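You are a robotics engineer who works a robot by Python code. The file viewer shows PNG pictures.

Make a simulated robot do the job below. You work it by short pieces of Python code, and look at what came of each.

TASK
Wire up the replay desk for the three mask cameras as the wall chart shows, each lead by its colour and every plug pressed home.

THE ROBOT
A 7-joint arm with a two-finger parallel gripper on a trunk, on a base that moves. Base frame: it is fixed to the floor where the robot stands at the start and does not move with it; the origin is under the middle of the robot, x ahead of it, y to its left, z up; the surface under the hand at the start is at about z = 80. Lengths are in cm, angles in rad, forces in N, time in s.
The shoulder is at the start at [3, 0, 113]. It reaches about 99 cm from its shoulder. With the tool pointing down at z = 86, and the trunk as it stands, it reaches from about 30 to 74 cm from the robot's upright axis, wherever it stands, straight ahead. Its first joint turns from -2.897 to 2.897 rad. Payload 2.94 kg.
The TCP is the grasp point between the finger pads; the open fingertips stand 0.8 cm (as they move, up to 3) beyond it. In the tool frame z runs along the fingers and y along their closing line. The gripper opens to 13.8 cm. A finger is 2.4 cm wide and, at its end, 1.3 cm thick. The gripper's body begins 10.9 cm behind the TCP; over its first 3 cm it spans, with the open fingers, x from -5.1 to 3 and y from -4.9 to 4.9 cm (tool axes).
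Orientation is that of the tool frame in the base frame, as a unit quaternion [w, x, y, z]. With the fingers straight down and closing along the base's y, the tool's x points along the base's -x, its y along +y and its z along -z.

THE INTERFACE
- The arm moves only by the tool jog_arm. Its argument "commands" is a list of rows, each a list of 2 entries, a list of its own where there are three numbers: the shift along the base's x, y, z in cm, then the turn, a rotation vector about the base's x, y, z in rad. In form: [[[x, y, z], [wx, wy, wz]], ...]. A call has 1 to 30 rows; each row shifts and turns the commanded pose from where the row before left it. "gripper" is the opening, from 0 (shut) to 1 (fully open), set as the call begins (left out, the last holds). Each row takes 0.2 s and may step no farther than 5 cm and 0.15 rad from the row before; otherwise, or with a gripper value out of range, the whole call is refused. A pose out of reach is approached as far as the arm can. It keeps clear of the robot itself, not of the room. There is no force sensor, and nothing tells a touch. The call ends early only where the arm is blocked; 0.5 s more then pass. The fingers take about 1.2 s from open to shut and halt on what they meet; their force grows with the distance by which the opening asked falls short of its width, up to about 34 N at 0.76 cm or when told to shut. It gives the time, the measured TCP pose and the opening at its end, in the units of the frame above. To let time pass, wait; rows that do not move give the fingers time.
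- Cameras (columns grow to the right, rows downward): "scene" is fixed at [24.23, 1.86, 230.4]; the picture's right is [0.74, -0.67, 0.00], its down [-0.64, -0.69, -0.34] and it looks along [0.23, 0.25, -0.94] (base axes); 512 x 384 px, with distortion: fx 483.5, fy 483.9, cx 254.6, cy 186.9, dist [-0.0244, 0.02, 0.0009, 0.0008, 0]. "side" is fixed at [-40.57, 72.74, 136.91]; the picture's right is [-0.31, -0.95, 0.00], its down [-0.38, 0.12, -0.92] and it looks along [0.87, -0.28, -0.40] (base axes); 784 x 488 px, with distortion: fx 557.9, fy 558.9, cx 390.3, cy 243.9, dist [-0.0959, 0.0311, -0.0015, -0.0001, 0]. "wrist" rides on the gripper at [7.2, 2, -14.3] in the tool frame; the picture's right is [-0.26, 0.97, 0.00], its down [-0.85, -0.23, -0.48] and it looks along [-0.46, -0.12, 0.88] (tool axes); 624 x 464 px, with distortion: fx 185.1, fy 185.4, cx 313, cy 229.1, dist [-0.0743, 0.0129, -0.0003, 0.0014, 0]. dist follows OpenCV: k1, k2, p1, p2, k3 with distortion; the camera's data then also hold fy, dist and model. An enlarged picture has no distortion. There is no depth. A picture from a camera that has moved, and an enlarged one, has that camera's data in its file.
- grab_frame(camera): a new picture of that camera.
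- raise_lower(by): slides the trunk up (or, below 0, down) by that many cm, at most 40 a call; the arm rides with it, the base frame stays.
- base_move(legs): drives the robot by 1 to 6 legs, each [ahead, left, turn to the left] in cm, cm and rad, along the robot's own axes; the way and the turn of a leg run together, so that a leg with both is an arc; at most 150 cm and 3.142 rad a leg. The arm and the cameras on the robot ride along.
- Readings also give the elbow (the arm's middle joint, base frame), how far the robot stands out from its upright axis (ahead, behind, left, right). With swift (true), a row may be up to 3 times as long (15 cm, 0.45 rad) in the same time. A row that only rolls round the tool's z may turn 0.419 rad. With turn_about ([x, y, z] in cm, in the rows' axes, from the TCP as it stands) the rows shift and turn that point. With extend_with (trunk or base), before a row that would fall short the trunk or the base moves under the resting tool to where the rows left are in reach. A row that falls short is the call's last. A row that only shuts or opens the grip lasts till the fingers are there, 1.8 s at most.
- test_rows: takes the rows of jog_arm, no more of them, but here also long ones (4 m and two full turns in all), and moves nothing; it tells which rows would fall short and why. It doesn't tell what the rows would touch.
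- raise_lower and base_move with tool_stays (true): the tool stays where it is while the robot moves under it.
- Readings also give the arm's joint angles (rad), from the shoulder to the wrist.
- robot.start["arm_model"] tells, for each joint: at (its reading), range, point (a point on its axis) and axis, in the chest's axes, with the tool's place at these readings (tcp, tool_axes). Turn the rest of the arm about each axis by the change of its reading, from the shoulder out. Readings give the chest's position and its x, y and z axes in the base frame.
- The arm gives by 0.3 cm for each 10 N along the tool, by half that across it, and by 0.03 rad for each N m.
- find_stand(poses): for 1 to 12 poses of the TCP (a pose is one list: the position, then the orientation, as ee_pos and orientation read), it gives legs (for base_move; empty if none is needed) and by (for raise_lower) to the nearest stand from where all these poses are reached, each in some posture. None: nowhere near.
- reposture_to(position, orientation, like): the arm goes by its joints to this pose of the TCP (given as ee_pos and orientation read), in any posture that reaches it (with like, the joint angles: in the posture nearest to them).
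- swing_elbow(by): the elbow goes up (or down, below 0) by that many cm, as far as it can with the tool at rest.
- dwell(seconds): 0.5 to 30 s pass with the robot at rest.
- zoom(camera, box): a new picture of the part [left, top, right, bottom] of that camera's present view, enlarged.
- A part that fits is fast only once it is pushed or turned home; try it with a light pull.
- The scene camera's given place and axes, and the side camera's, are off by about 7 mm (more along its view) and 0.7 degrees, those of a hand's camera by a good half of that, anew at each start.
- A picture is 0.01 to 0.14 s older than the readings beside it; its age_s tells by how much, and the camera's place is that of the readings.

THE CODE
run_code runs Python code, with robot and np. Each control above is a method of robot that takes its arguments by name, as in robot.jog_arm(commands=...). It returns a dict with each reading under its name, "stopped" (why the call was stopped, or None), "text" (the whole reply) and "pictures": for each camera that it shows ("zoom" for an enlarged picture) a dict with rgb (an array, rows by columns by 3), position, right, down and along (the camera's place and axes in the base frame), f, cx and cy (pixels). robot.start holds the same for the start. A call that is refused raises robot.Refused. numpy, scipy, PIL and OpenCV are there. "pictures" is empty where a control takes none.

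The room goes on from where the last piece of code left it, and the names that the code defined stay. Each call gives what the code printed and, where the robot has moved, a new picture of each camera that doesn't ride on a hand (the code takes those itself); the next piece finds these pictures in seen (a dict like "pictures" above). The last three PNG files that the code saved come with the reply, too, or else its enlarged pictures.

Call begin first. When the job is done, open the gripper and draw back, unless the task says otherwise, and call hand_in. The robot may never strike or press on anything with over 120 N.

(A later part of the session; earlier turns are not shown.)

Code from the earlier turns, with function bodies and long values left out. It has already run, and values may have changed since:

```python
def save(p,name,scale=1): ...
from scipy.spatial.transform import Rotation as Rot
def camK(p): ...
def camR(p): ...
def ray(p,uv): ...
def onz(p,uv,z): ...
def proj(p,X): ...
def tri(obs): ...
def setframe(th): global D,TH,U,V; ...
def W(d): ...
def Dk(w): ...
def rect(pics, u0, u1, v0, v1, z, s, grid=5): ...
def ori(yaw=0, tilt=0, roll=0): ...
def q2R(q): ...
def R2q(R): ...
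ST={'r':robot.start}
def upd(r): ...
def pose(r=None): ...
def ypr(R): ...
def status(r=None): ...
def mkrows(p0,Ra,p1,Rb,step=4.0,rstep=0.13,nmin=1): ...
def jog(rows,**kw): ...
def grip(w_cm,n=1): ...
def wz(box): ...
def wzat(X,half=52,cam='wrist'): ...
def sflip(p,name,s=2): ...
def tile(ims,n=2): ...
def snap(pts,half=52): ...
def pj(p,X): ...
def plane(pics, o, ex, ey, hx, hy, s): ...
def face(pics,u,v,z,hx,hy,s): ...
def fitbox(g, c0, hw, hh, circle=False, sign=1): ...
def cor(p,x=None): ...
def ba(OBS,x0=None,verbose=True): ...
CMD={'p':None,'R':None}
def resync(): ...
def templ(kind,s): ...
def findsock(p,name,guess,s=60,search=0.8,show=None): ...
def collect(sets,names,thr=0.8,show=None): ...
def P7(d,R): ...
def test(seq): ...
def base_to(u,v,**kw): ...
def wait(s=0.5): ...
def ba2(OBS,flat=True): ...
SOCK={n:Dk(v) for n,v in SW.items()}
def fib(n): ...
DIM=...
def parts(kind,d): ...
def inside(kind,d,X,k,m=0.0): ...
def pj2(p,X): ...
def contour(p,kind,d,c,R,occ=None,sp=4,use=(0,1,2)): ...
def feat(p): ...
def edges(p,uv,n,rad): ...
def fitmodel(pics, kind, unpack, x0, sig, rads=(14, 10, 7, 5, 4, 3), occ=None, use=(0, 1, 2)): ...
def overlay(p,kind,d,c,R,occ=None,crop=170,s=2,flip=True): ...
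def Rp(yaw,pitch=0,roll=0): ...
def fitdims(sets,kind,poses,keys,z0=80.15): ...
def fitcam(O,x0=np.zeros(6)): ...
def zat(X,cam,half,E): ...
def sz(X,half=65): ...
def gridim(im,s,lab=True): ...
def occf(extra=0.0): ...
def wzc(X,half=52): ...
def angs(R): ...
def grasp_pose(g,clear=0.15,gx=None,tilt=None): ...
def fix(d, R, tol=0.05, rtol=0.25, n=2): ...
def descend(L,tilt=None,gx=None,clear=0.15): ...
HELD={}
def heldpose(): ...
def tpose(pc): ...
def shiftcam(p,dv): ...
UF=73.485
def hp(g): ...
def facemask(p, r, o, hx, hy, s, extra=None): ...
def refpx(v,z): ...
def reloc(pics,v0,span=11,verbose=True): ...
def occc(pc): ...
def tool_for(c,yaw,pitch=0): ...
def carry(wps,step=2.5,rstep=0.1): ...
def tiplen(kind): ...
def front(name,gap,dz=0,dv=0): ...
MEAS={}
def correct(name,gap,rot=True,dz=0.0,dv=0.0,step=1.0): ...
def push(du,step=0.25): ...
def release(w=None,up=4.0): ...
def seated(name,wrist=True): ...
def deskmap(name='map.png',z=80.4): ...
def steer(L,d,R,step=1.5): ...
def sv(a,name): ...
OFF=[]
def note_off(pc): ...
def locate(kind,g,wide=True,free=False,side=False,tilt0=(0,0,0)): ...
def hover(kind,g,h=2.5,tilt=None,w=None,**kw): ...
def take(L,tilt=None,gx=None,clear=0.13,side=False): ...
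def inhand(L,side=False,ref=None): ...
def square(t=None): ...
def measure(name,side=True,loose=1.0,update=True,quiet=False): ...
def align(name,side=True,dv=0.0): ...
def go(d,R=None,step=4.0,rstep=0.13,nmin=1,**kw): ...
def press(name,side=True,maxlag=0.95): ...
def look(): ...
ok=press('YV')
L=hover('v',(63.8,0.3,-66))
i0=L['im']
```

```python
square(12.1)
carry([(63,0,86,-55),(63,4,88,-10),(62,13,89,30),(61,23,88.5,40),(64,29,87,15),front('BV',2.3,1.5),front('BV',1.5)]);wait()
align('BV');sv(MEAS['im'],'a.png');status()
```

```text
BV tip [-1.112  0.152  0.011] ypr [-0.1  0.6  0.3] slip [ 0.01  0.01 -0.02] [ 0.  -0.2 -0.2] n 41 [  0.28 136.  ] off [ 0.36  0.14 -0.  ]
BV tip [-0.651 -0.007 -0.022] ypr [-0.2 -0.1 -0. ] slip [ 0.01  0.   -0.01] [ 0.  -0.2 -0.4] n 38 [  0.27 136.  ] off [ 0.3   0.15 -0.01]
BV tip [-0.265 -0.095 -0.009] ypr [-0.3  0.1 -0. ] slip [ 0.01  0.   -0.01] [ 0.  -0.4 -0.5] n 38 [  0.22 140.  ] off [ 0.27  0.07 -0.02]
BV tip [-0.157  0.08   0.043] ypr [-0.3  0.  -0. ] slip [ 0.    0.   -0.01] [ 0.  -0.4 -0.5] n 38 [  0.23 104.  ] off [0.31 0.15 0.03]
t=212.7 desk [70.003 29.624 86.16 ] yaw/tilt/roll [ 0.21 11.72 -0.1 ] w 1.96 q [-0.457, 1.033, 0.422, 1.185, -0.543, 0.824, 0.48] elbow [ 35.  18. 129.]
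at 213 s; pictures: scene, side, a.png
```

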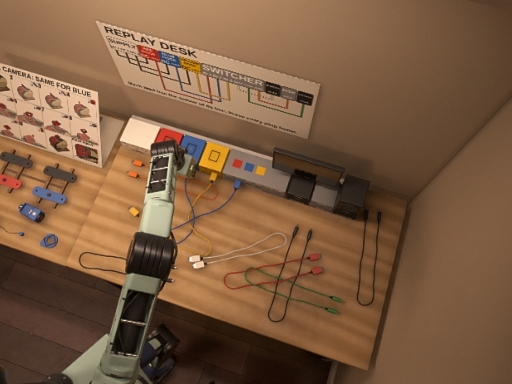

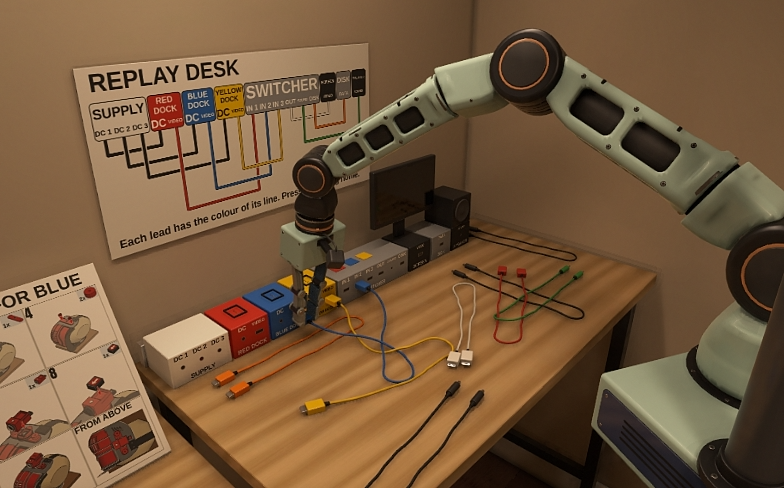

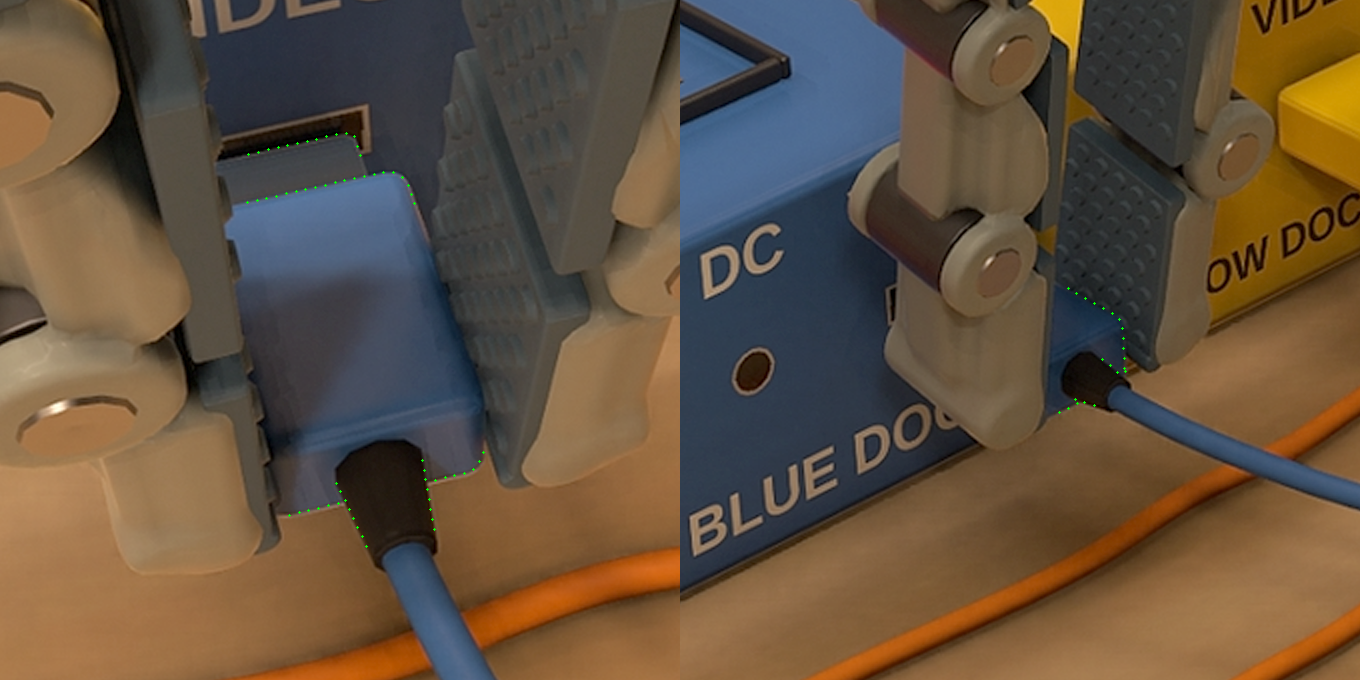

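```python
def trim(name,side=True,dv=0.0,n=4):
    for i in range(n):
        t=MEAS['tip']
        if abs(t[1]-dv)<0.04 and abs(t[2])<0.04: break
        correct(name,0.18,rot=False,dv=dv);measure(name,side)
    MEAS['base']=MEAS['off'].copy()
def finish(name,side=True,w=None):
    ok=press(name,side)
    if ok:
        release(w);sv(seated(name),'a.png');look()
    else: sv(MEAS['im'],'a.png')
    return ok
trim('BV');finish('BV')
```

```text
BV tip [-0.202  0.043 -0.028] ypr [-0.2 -0.  -0.1] slip [ 0.  0. -0.] [ 0.  -0.3 -0.4] n 40 [  0.18 103.  ] off [0.29 0.19 0.01]
BV tip [-0.203  0.043 -0.025] ypr [-0.2  0.  -0.1] slip [ 0.  0. -0.] [ 0.  -0.3 -0.4] n 40 [  0.18 103.  ] off [ 0.27  0.23 -0.02]
BV tip [-0.167 -0.063  0.071] ypr [-0.3  0.  -0.1] slip [-0. -0. -0.] [ 0.  -0.4 -0.4] n 38 [  0.2 104. ] off [0.28 0.17 0.05]
BV tip [-0.106  0.06  -0.039] ypr [-0.3  0.  -0.1] slip [ 0.  0. -0.] [ 0.  -0.3 -0.4] n 39 [  0.19 104.  ] off [0.35 0.23 0.01]
BV tip [ 0.13  -0.009  0.01 ] ypr [-0.2 -0.2 -0.1] slip [ 0.    0.   -0.01] [ 0.  -0.3 -0.4] n 37 [ 0.18 88.  ] off [0.19 0.16 0.08]
BV tip [0.318 0.    0.014] ypr [-0.3 -0.4 -0.2] slip [ 0.  0. -0.] [ 0.  -0.4 -0.3] n 40 [ 0.23 88.  ] off [0.04 0.18 0.1 ]
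BV tip [0.442 0.015 0.011] ypr [-0.2 -0.6 -0.2] slip [-0.  0. -0.] [ 0.  -0.4 -0.3] n 41 [ 0.25 87.  ] off [-0.18  0.18  0.1 ]
BV tip [ 0.869  0.025 -0.005] ypr [-0.2 -0.7 -0.2] slip [-0.    0.   -0.01] [ 0.  -0.2 -0.3] n 41 [ 0.18 67.  ] off [-0.1   0.19  0.1 ]
BV tip [ 0.875  0.022 -0.014] ypr [-0.2 -0.9 -0.2] slip [ 0.    0.   -0.01] [ 0.  -0.2 -0.3] n 41 [ 0.21 65.  ] off [-0.23  0.19  0.11]
BV tip [ 0.879  0.02  -0.008] ypr [-0.2  0.1 -0.1] slip [ 0.    0.   -0.01] [ 0.  -0.2 -0.3] n 41 [ 0.22 68.  ] off [0.43 0.19 0.06]
depth 0.875, under light pull 0.879 (lag -0.07) True
opened 2.41
BV body offset from home (u,v,z) [ 0.033  0.015 -0.006] ypr [-0.3 -0.4  0.1] [  0.36 146.  ]
at 232 s; pictures: scene, side, a.png, map.png
```

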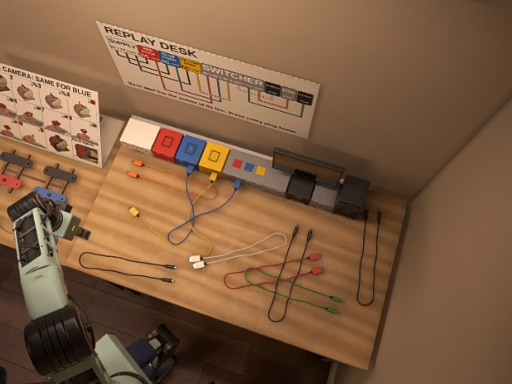

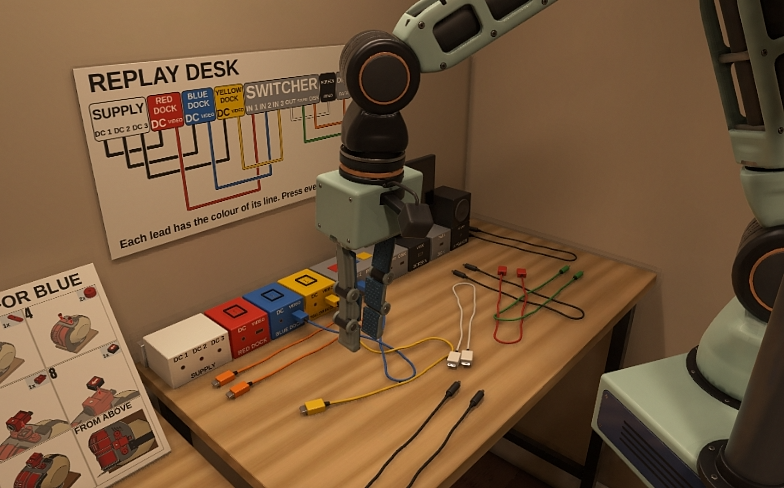

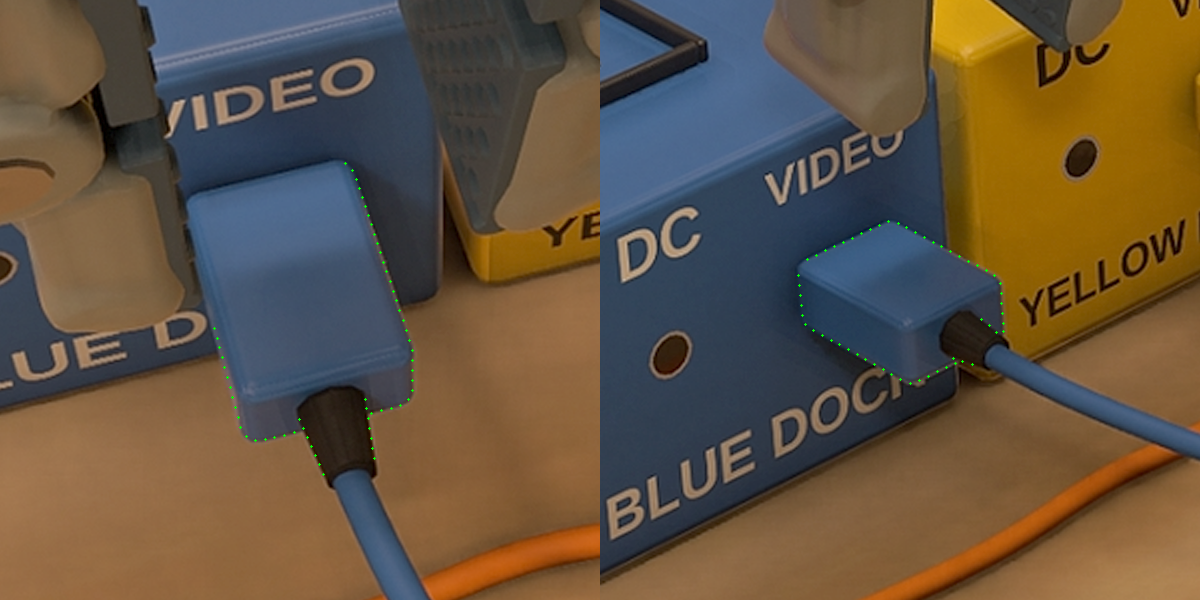

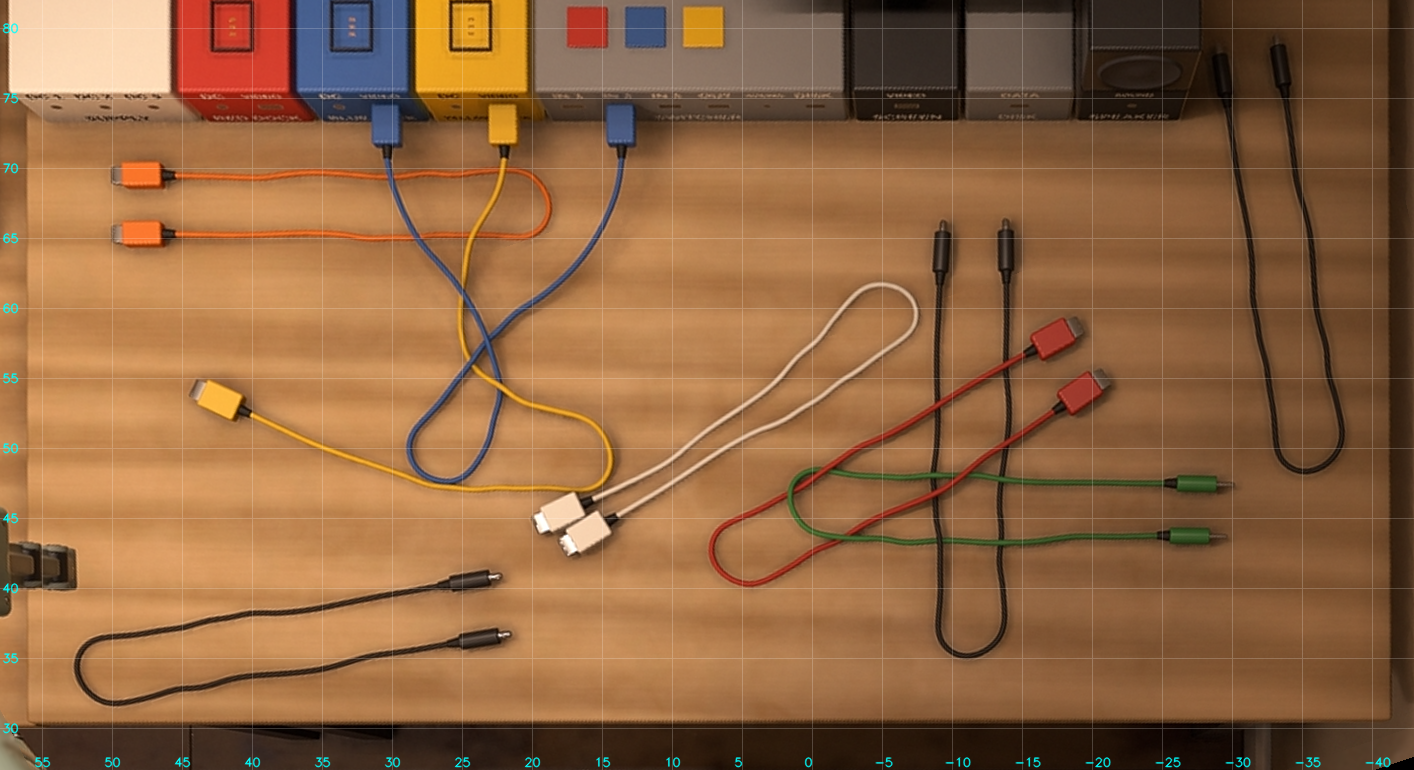

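```python
def trim(name,side=True,dv=0.0,n=4,tol=0.045):
    for i in range(n):
        t=MEAS['tip']
        if abs(t[1]-dv)<tol and abs(t[2])<tol: break
        sh=lambda e: 0.0 if abs(e)<0.025 else -e*0.55
        go(Dk(CMD['p'])+[min(0.05,-0.12-t[0]),sh(t[1]-dv),sh(t[2])]);wait();measure(name,side)
    MEAS['base']=MEAS['off'].copy()
def align(name,side=True,dv=0.0):
    measure(name,side);correct(name,0.7,dv=dv);t=measure(name,side)
    go(Dk(CMD['p'])+[-0.3-t[0],-(t[1]-dv)*0.7,-t[2]*0.7]);wait();measure(name,side);trim(name,side,dv)
    return MEAS['tip']
go([48,42,98],ori(40,12))
L=hover('v',(53.45,42.2,63));i0=L['im']
if L['score']>0.65:
    im=take(L,side=False);print(square());sv(im,'a.png')
else: sv(i0,'a.png')
```

```text
plug u 53.47 v 41.98 yaw 64.8 dz -0.01 pitch -0.2 roll -0.4 score 0.74 off [0.567 0.165 0.093]
plug u 53.50 v 41.98 yaw 64.7 dz -0.02 pitch -0.4 roll -0.7 score 0.70 off [0.478 0.312 0.123]
plug u 53.46 v 41.99 yaw 64.7 dz -0.04 pitch -0.4 roll -1.0 score 0.75 off [0.425 0.203 0.175]
in hand [-0.434  0.032  2.83 ] world [53.445 42.042 80.594] ypr [64.724 -0.297 -0.96 ] tool [64.606 12.445 -0.205] [  0.46 110.  ] w 2.01
in hand [-0.446  0.02   2.842] world [53.413 42.129 83.061] ypr [64.751 -0.526 -0.866] tool [64.573 12.417 -0.209] [  0.41 108.  ] w 2.01
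12.942111544851393
at 242 s; pictures: scene, side, a.png
```

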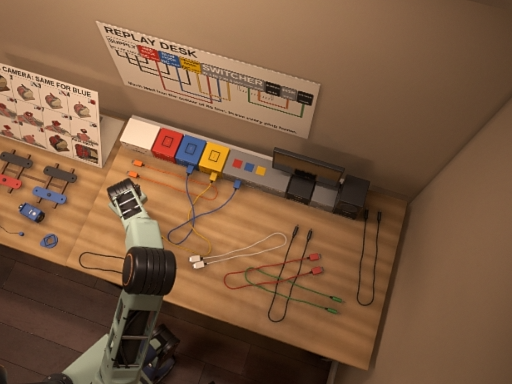

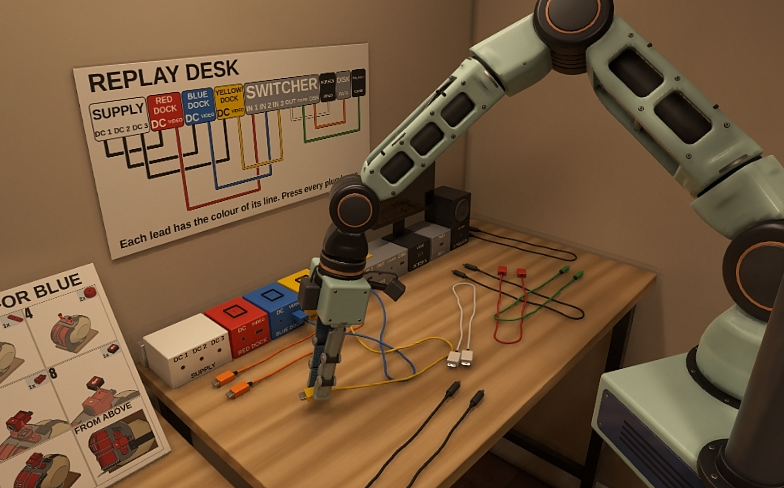

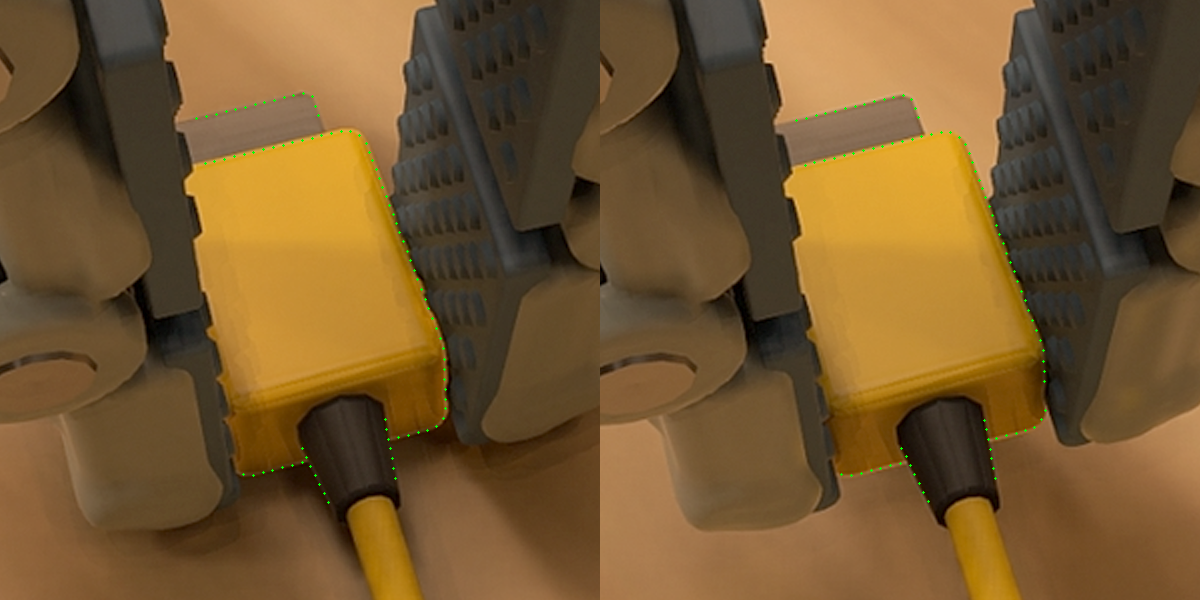

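```python
def rebase():
    if OFF: CMD['p']=CMD['p']+np.mean(OFF[-4:],0)
    OFF.clear()
def align_tight(name,side=True,dv=0.0):
    measure(name,side);correct(name,1.9,dv=dv);t=measure(name,side)
    for i in range(2):
        if abs(t[1]-dv)>0.05 or abs(t[2])>0.06: go(Dk(CMD['p'])+[0.05,-(t[1]-dv)*0.6,-t[2]*0.6]);wait();t=measure(name,side)
    push(-0.9-t[0],step=0.4);t=measure(name,side)
    go(Dk(CMD['p'])+[-0.3-t[0],-(t[1]-dv)*0.6,-t[2]*0.6],step=0.3);wait();measure(name,side);trim(name,side,dv)
square(12.5);rebase()
carry([(55,41,86,50),(59,33,89,10),(62,22,90,-25),(64,13,88,-20),front('IN3',3.3,1.5),front('IN3',2.6)]);wait()
align_tight('IN3',dv=-0.015);sv(MEAS['im'],'a.png');status()
sflip(wzc(MEAS['c'],half=70),'b.png')
```

```text
IN3 tip [-2.658  0.106 -0.044] ypr [0.1 0.1 0.3] slip [ 0.01  0.01 -0.02] [-0.   0.2  0.3] n 35 [  0.45 129.  ] off [-0.09  0.08 -0.03]
IN3 tip [-1.839 -0.096 -0.058] ypr [0.2 0.5 0.3] slip [ 0.01 -0.    0.01] [-0.  -0.1  0.3] n 30 [ 0.27 97.  ] off [-0.04  0.   -0.12]
IN3 tip [-1.752 -0.056  0.004] ypr [0.2 0.2 0.3] slip [-0.    0.   -0.01] [-0.   0.2  0.3] n 30 [  0.47 100.  ] off [-0.   -0.01 -0.06]
IN3 tip [-0.967 -0.102 -0.058] ypr [0.1 0.3 0.3] slip [ 0.01 -0.    0.  ] [-0.   0.1  0.2] n 29 [ 0.26 99.  ] off [-0.07 -0.04 -0.13]
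IN3 tip [-0.263 -0.009  0.064] ypr [0.1 0.3 0.2] slip [0.   0.   0.01] [-0.   0.1  0.3] n 30 [  0.36 100.  ] off [-0.04 -0.01 -0.05]
IN3 tip [-0.264 -0.007  0.07 ] ypr [0.2 0.3 0.2] slip [-0.  0.  0.] [-0.   0.1  0.3] n 30 [  0.37 101.  ] off [-0.09 -0.01 -0.01]
IN3 tip [-0.18  -0.061  0.039] ypr [0.2 0.3 0.3] slip [-0. -0.  0.] [-0.   0.1  0.3] n 28 [  0.37 100.  ] off [-0.06 -0.07 -0.01]
IN3 tip [-0.087 -0.022  0.03 ] ypr [0.1 0.3 0.2] slip [-0.  0. -0.] [-0.   0.1  0.3] n 30 [  0.33 105.  ] off [-0.01 -0.05  0.  ]
t=256.2 desk [70.092  9.493 86.04 ] yaw/tilt/roll [-0.19 12.9   0.35] w 1.98 q [-0.124, 1.016, 0.428, 1.229, -0.463, 0.763, 0.122] elbow [ 33.   8. 130.]
at 256 s; pictures: scene, side, a.png, b.png
```

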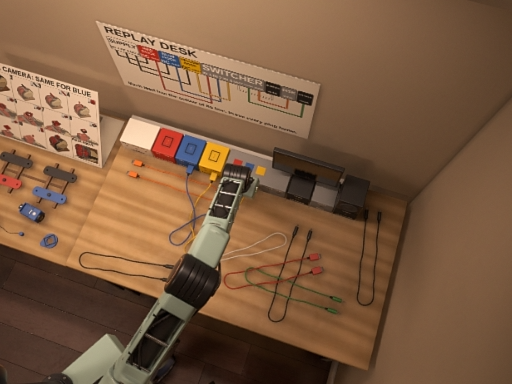

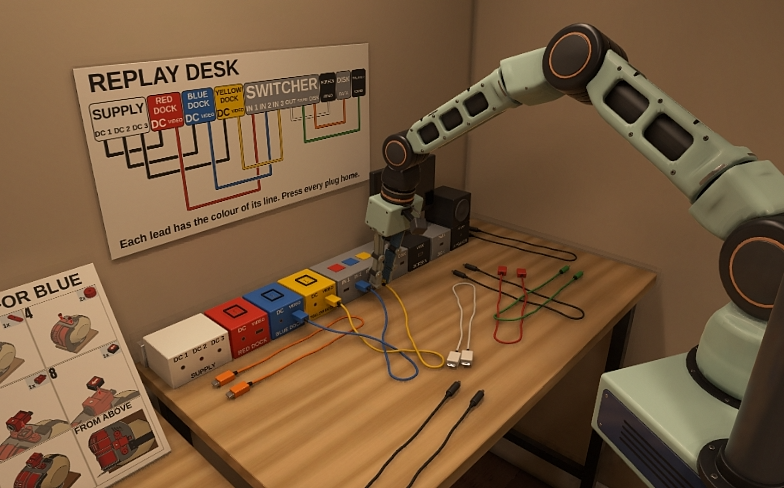

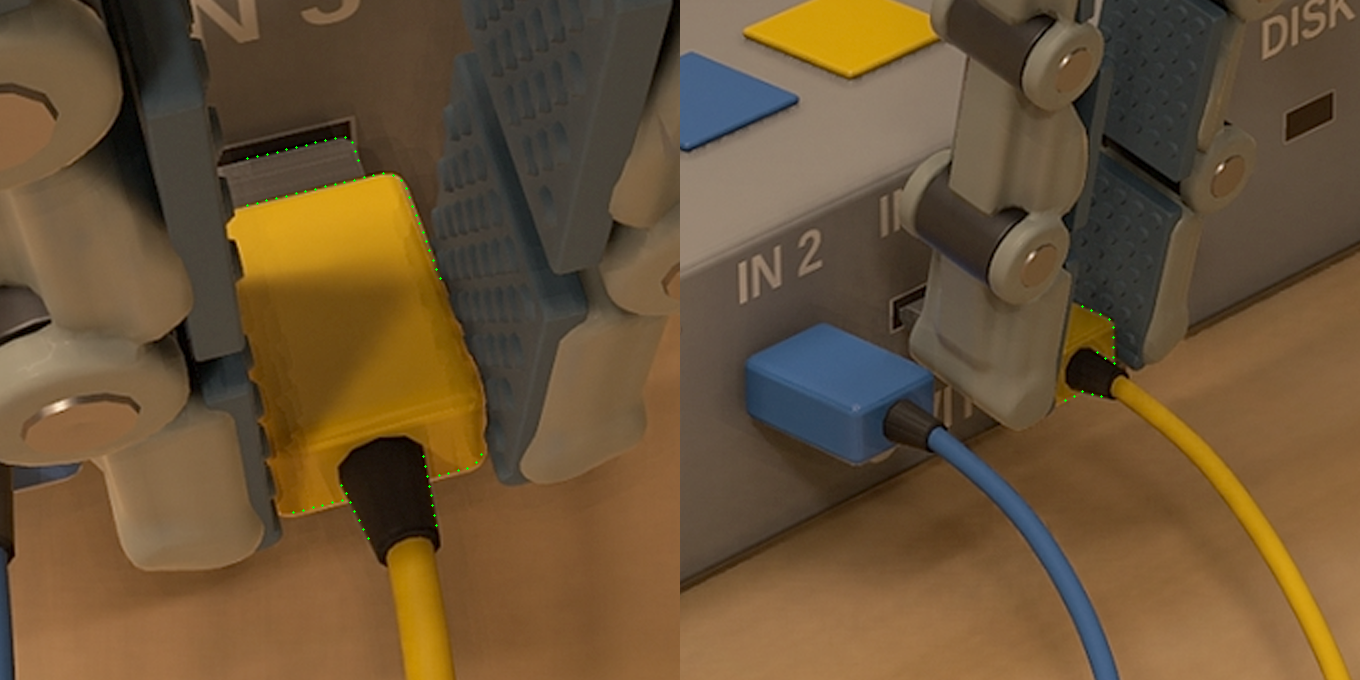

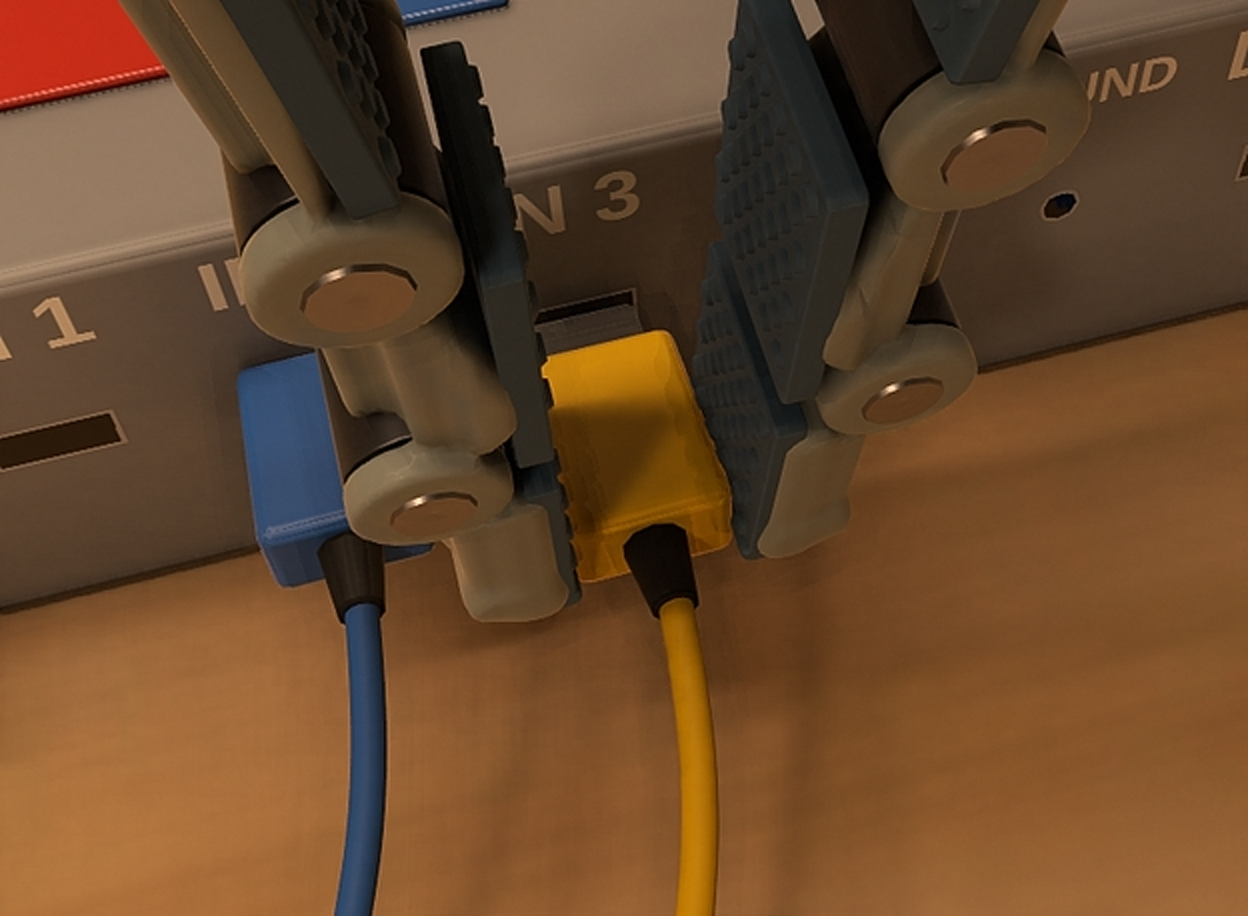

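```python
def release(w=None,up=4.0,shift=0.0):
    kind=HELD['kind'];w=w or DIM[kind]['W']+(0.4 if not shift else 0.36)
    t0=ST['r']['time']
    if shift:
        z=[[0,0,0],[0,0,0]];s=(V*shift).tolist()
        jog([z,[s,[0,0,0]],z,z],gripper=w/13.8);CMD['p']=CMD['p']+V*shift
    else: grip(w)
    print('opened',ST['r']['width'],ST['r']['time']-t0)
    go(Dk(CMD['p'])+[-0.1,0,1.4],step=0.7);go(Dk(CMD['p'])+[-1.0,0,up],step=2);wait()
def finish(name,side=True,shift=0.0,also=(),lk=True):
    ok=press(name,side)
    if ok:
        release(shift=shift);ims=[seated(n) for n in (name,)+tuple(also)];sv(tile(ims,1),'a.png')
        if lk: look()
    else: sv(MEAS['im'],'a.png')
    return ok
finish('IN3',shift=-0.14,also=('IN2',))
```

```text
IN3 tip [ 0.155 -0.031  0.038] ypr [0.3 0.5 0.3] slip [-0.  0.  0.] [-0.  -0.1  0.4] n 30 [  0.31 103.  ] off [-0.16 -0.07 -0.  ]
IN3 tip [0.313 0.011 0.048] ypr [0.3 0.3 0.2] slip [-0.  0.  0.] [-0.  -0.2  0.4] n 30 [  0.32 102.  ] off [-0.34 -0.03  0.01]
IN3 tip [0.466 0.014 0.05 ] ypr [ 0.3 -0.1  0.2] slip [-0.  0.  0.] [-0.  -0.2  0.4] n 31 [  0.34 101.  ] off [-0.51 -0.03  0.04]
IN3 tip [0.836 0.039 0.054] ypr [0.3 0.2 0.2] slip [ 0. -0. -0.] [-0.  -0.2  0.5] n 31 [  0.35 103.  ] off [-0.51 -0.    0.03]
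IN3 tip [0.875 0.035 0.033] ypr [ 0.3 -0.2  0.3] slip [-0.   -0.   -0.01] [-0.   0.   0.4] n 31 [ 0.34 84.  ] off [-0.57 -0.01  0.03]
IN3 tip [0.879 0.033 0.032] ypr [0.2 0.6 0.3] slip [ 0. -0. -0.] [-0.   0.1  0.4] n 31 [ 0.3 82. ] off [ 0.07 -0.   -0.01]
depth 0.875, under light pull 0.879 (lag -0.08) True
opened 2.29 1.6000000000000227
IN3 body offset from home (u,v,z) [ 0.056  0.018 -0.026] ypr [ 0.2 -1.5  1.5] [  0.57 128.  ]
IN2 body offset from home (u,v,z) [0.016 0.039 0.016] ypr [ 0.5  0.3 -0. ] [  0.26 146.  ]
at 273 s; pictures: scene, side, a.png, map.png
```

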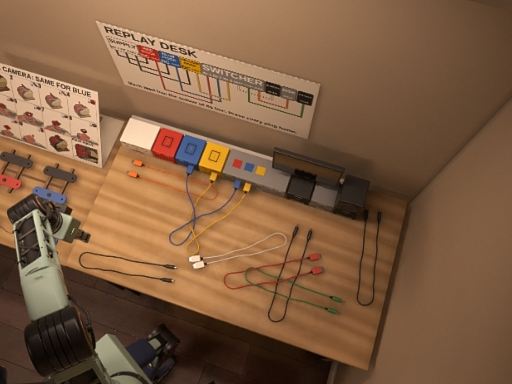

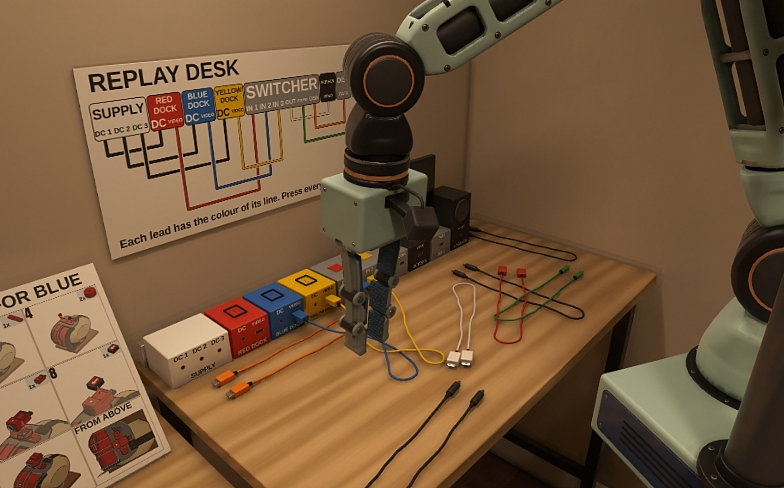

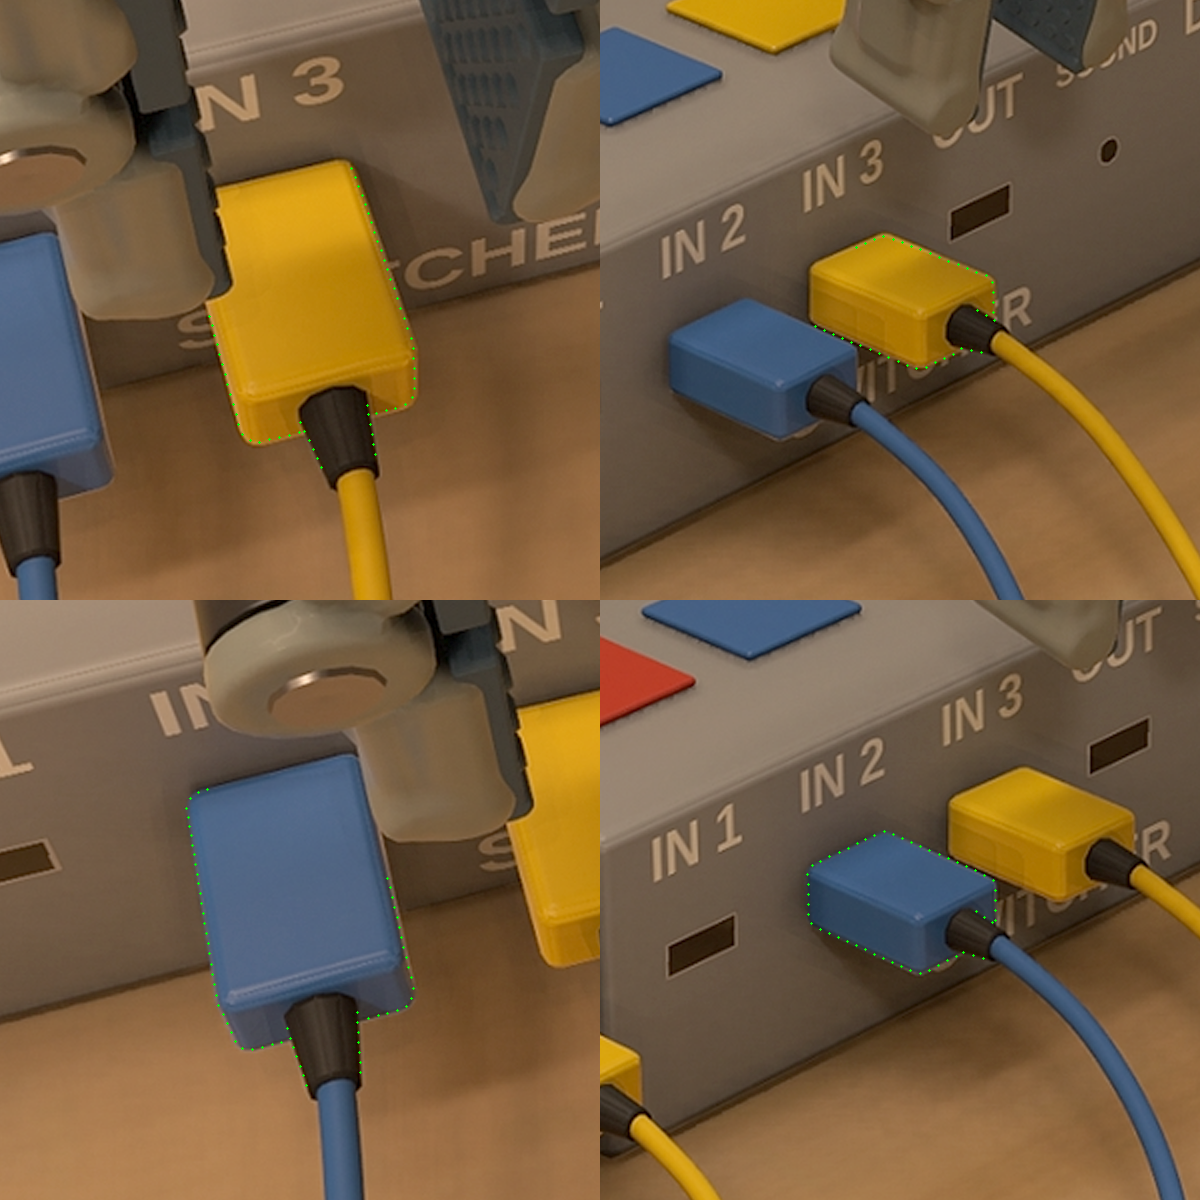

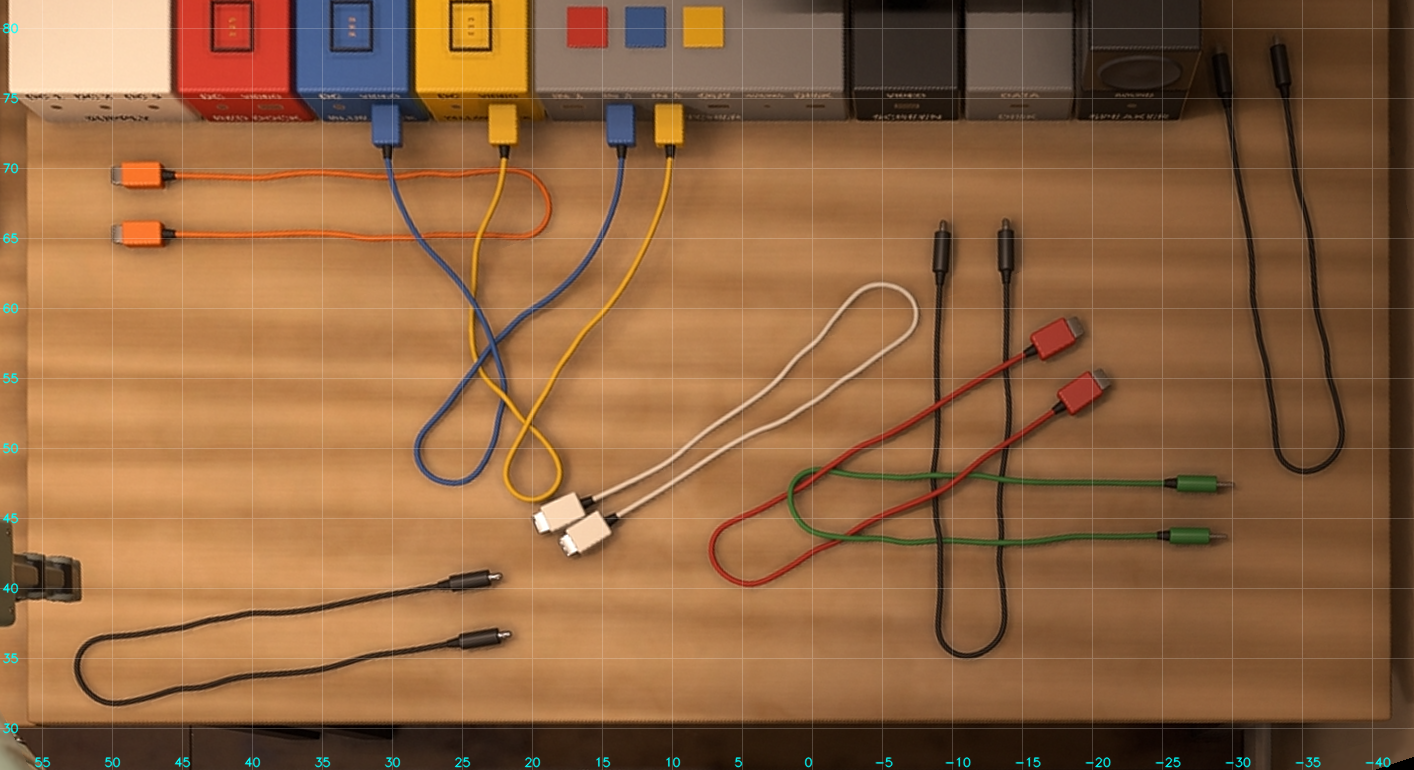

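```python
def topview(c,h=7,s=55,z=80.5,half=90,pics=None):
    p=pics or wzc(W([c[0],c[1],z]),half=half)
    im=rect(p,c[0]-h,c[0]+h,c[1]-h,c[1]+h,z,s,grid=1 if h<=8 else 2);return im
go([46,28,98],ori(60,5));go([46,13,91],ori(123,3),gripper=6/13.8);wait();OFF.clear();status()
La=locate('v',(44.1,15.8,125));Lb=locate('v',(45.4,17.8,120))
sv(topview([46,14],h=8),'a.png');sv(np.hstack([La['im'],Lb['im']]),'b.png')
```

```text
t=278.5 desk [45.844 12.718 91.1  ] yaw/tilt/roll [123.18   3.53   0.04] w 5.99 q [0.407, 0.723, 0.969, 1.974, -0.71, 0.887, -1.714] elbow [ 20.  -0. 139.]
plug u 44.09 v 15.81 yaw 121.0 dz 0.00 pitch -0.3 roll 0.1 score 0.90 off [-0.325 -0.101  0.03 ]
plug u 45.50 v 17.65 yaw 114.0 dz 0.00 pitch 0.1 roll 0.1 score 0.87 off [-0.325 -0.101  0.03 ]
at 278 s; pictures: scene, side, a.png, b.png
```

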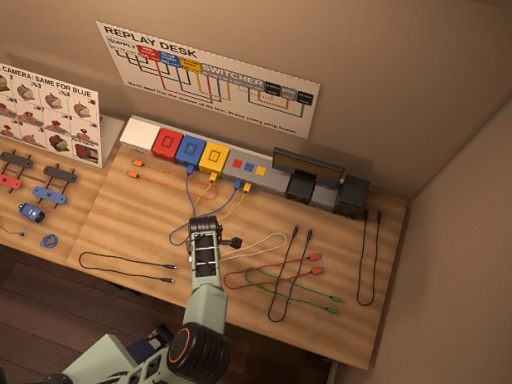

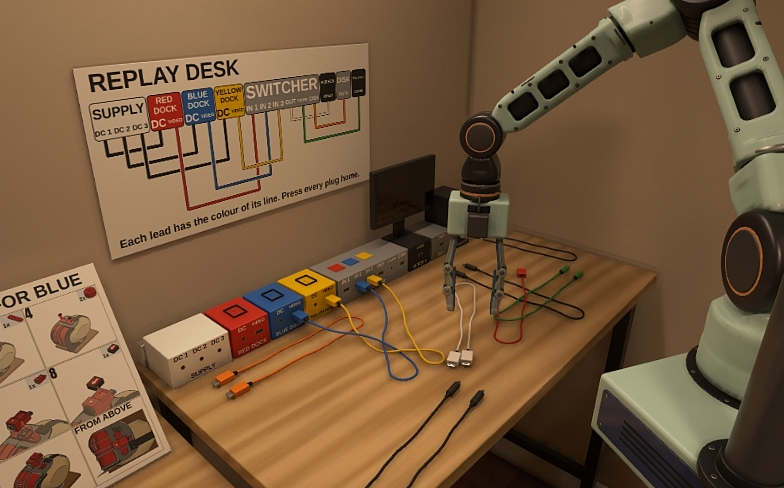

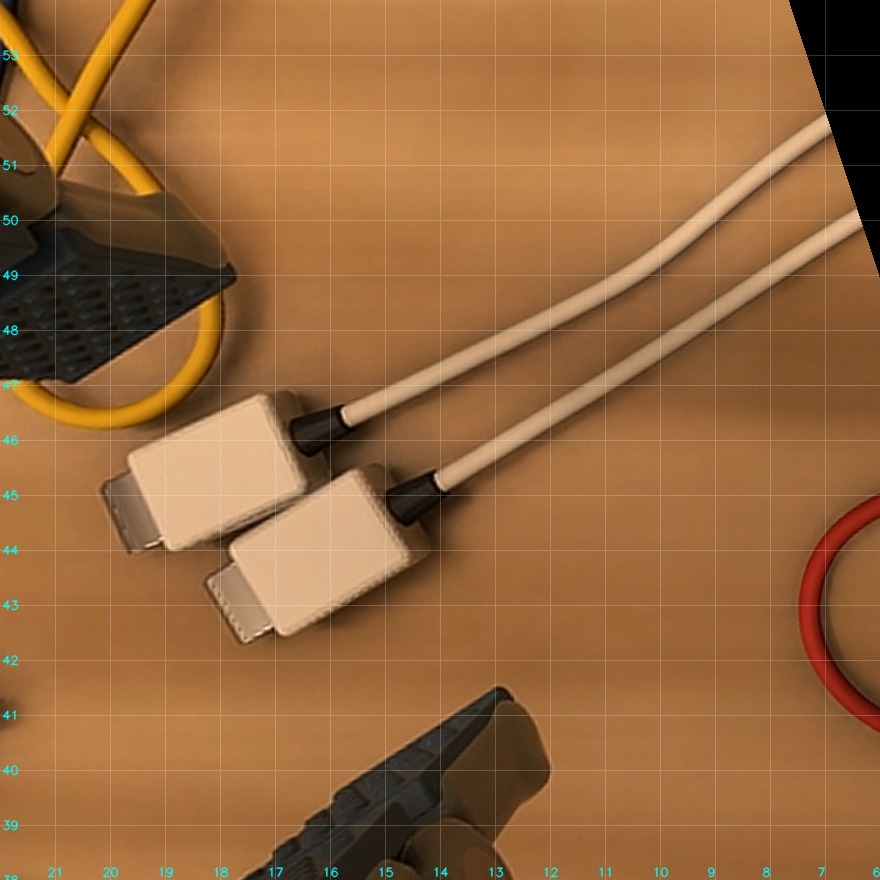

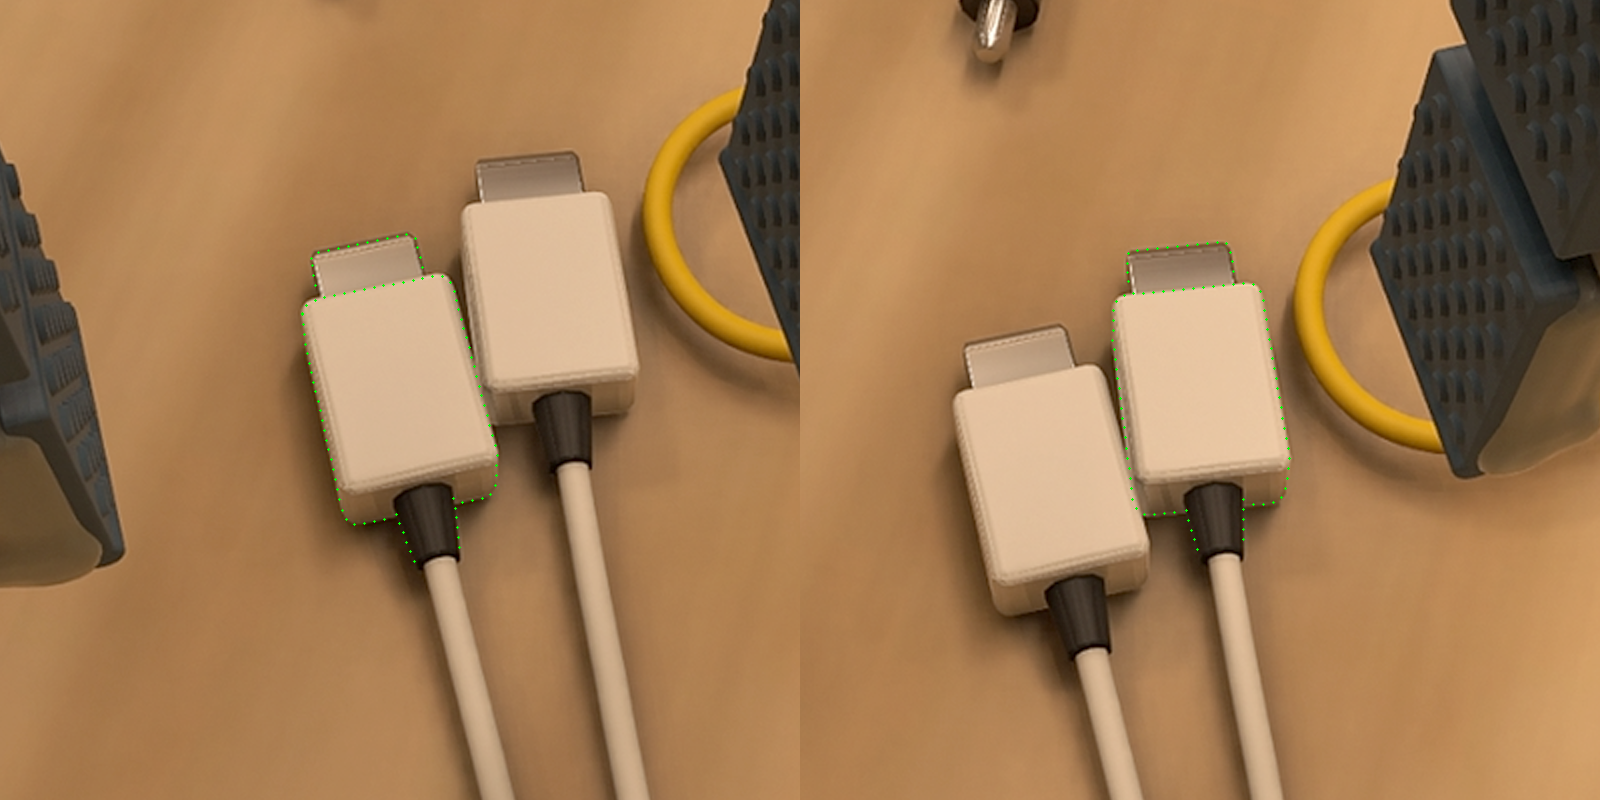

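```python
g=La['g'];rebase()
d,R=grasp_pose(g,clear=0.12,gx=-3.1,tilt=0)
go(d+[0,0,2.5],R,gripper=0.85/13.8);wait()
for h in (1.2,):
    L=locate('v',g,wide=False);d,R=grasp_pose(g,clear=0.12,gx=-3.1,tilt=0);steer(L,d+[0,0,h],R)
L=locate('v',g,wide=False);print(Dk(L['tool'][0])-d,ST['r']['width'])
p=wzc(W([45.7,13.1,80.5]));sflip(p,'a.png')
sv(np.array(sz(W([45.7,13.1,81]))['rgb']),'b.png')
```

```text
plug u 44.14 v 15.81 yaw 120.7 dz 0.00 pitch 0.0 roll -0.0 score 0.99 off [ 0.031  0.213 -0.073]
plug u 44.08 v 15.83 yaw 120.8 dz 0.00 pitch -0.0 roll 0.0 score 0.99 off [ 0.006  0.115 -0.022]
[-0.012 -0.049  1.226] 0.81
at 281 s; pictures: scene, side, a.png, b.png
```

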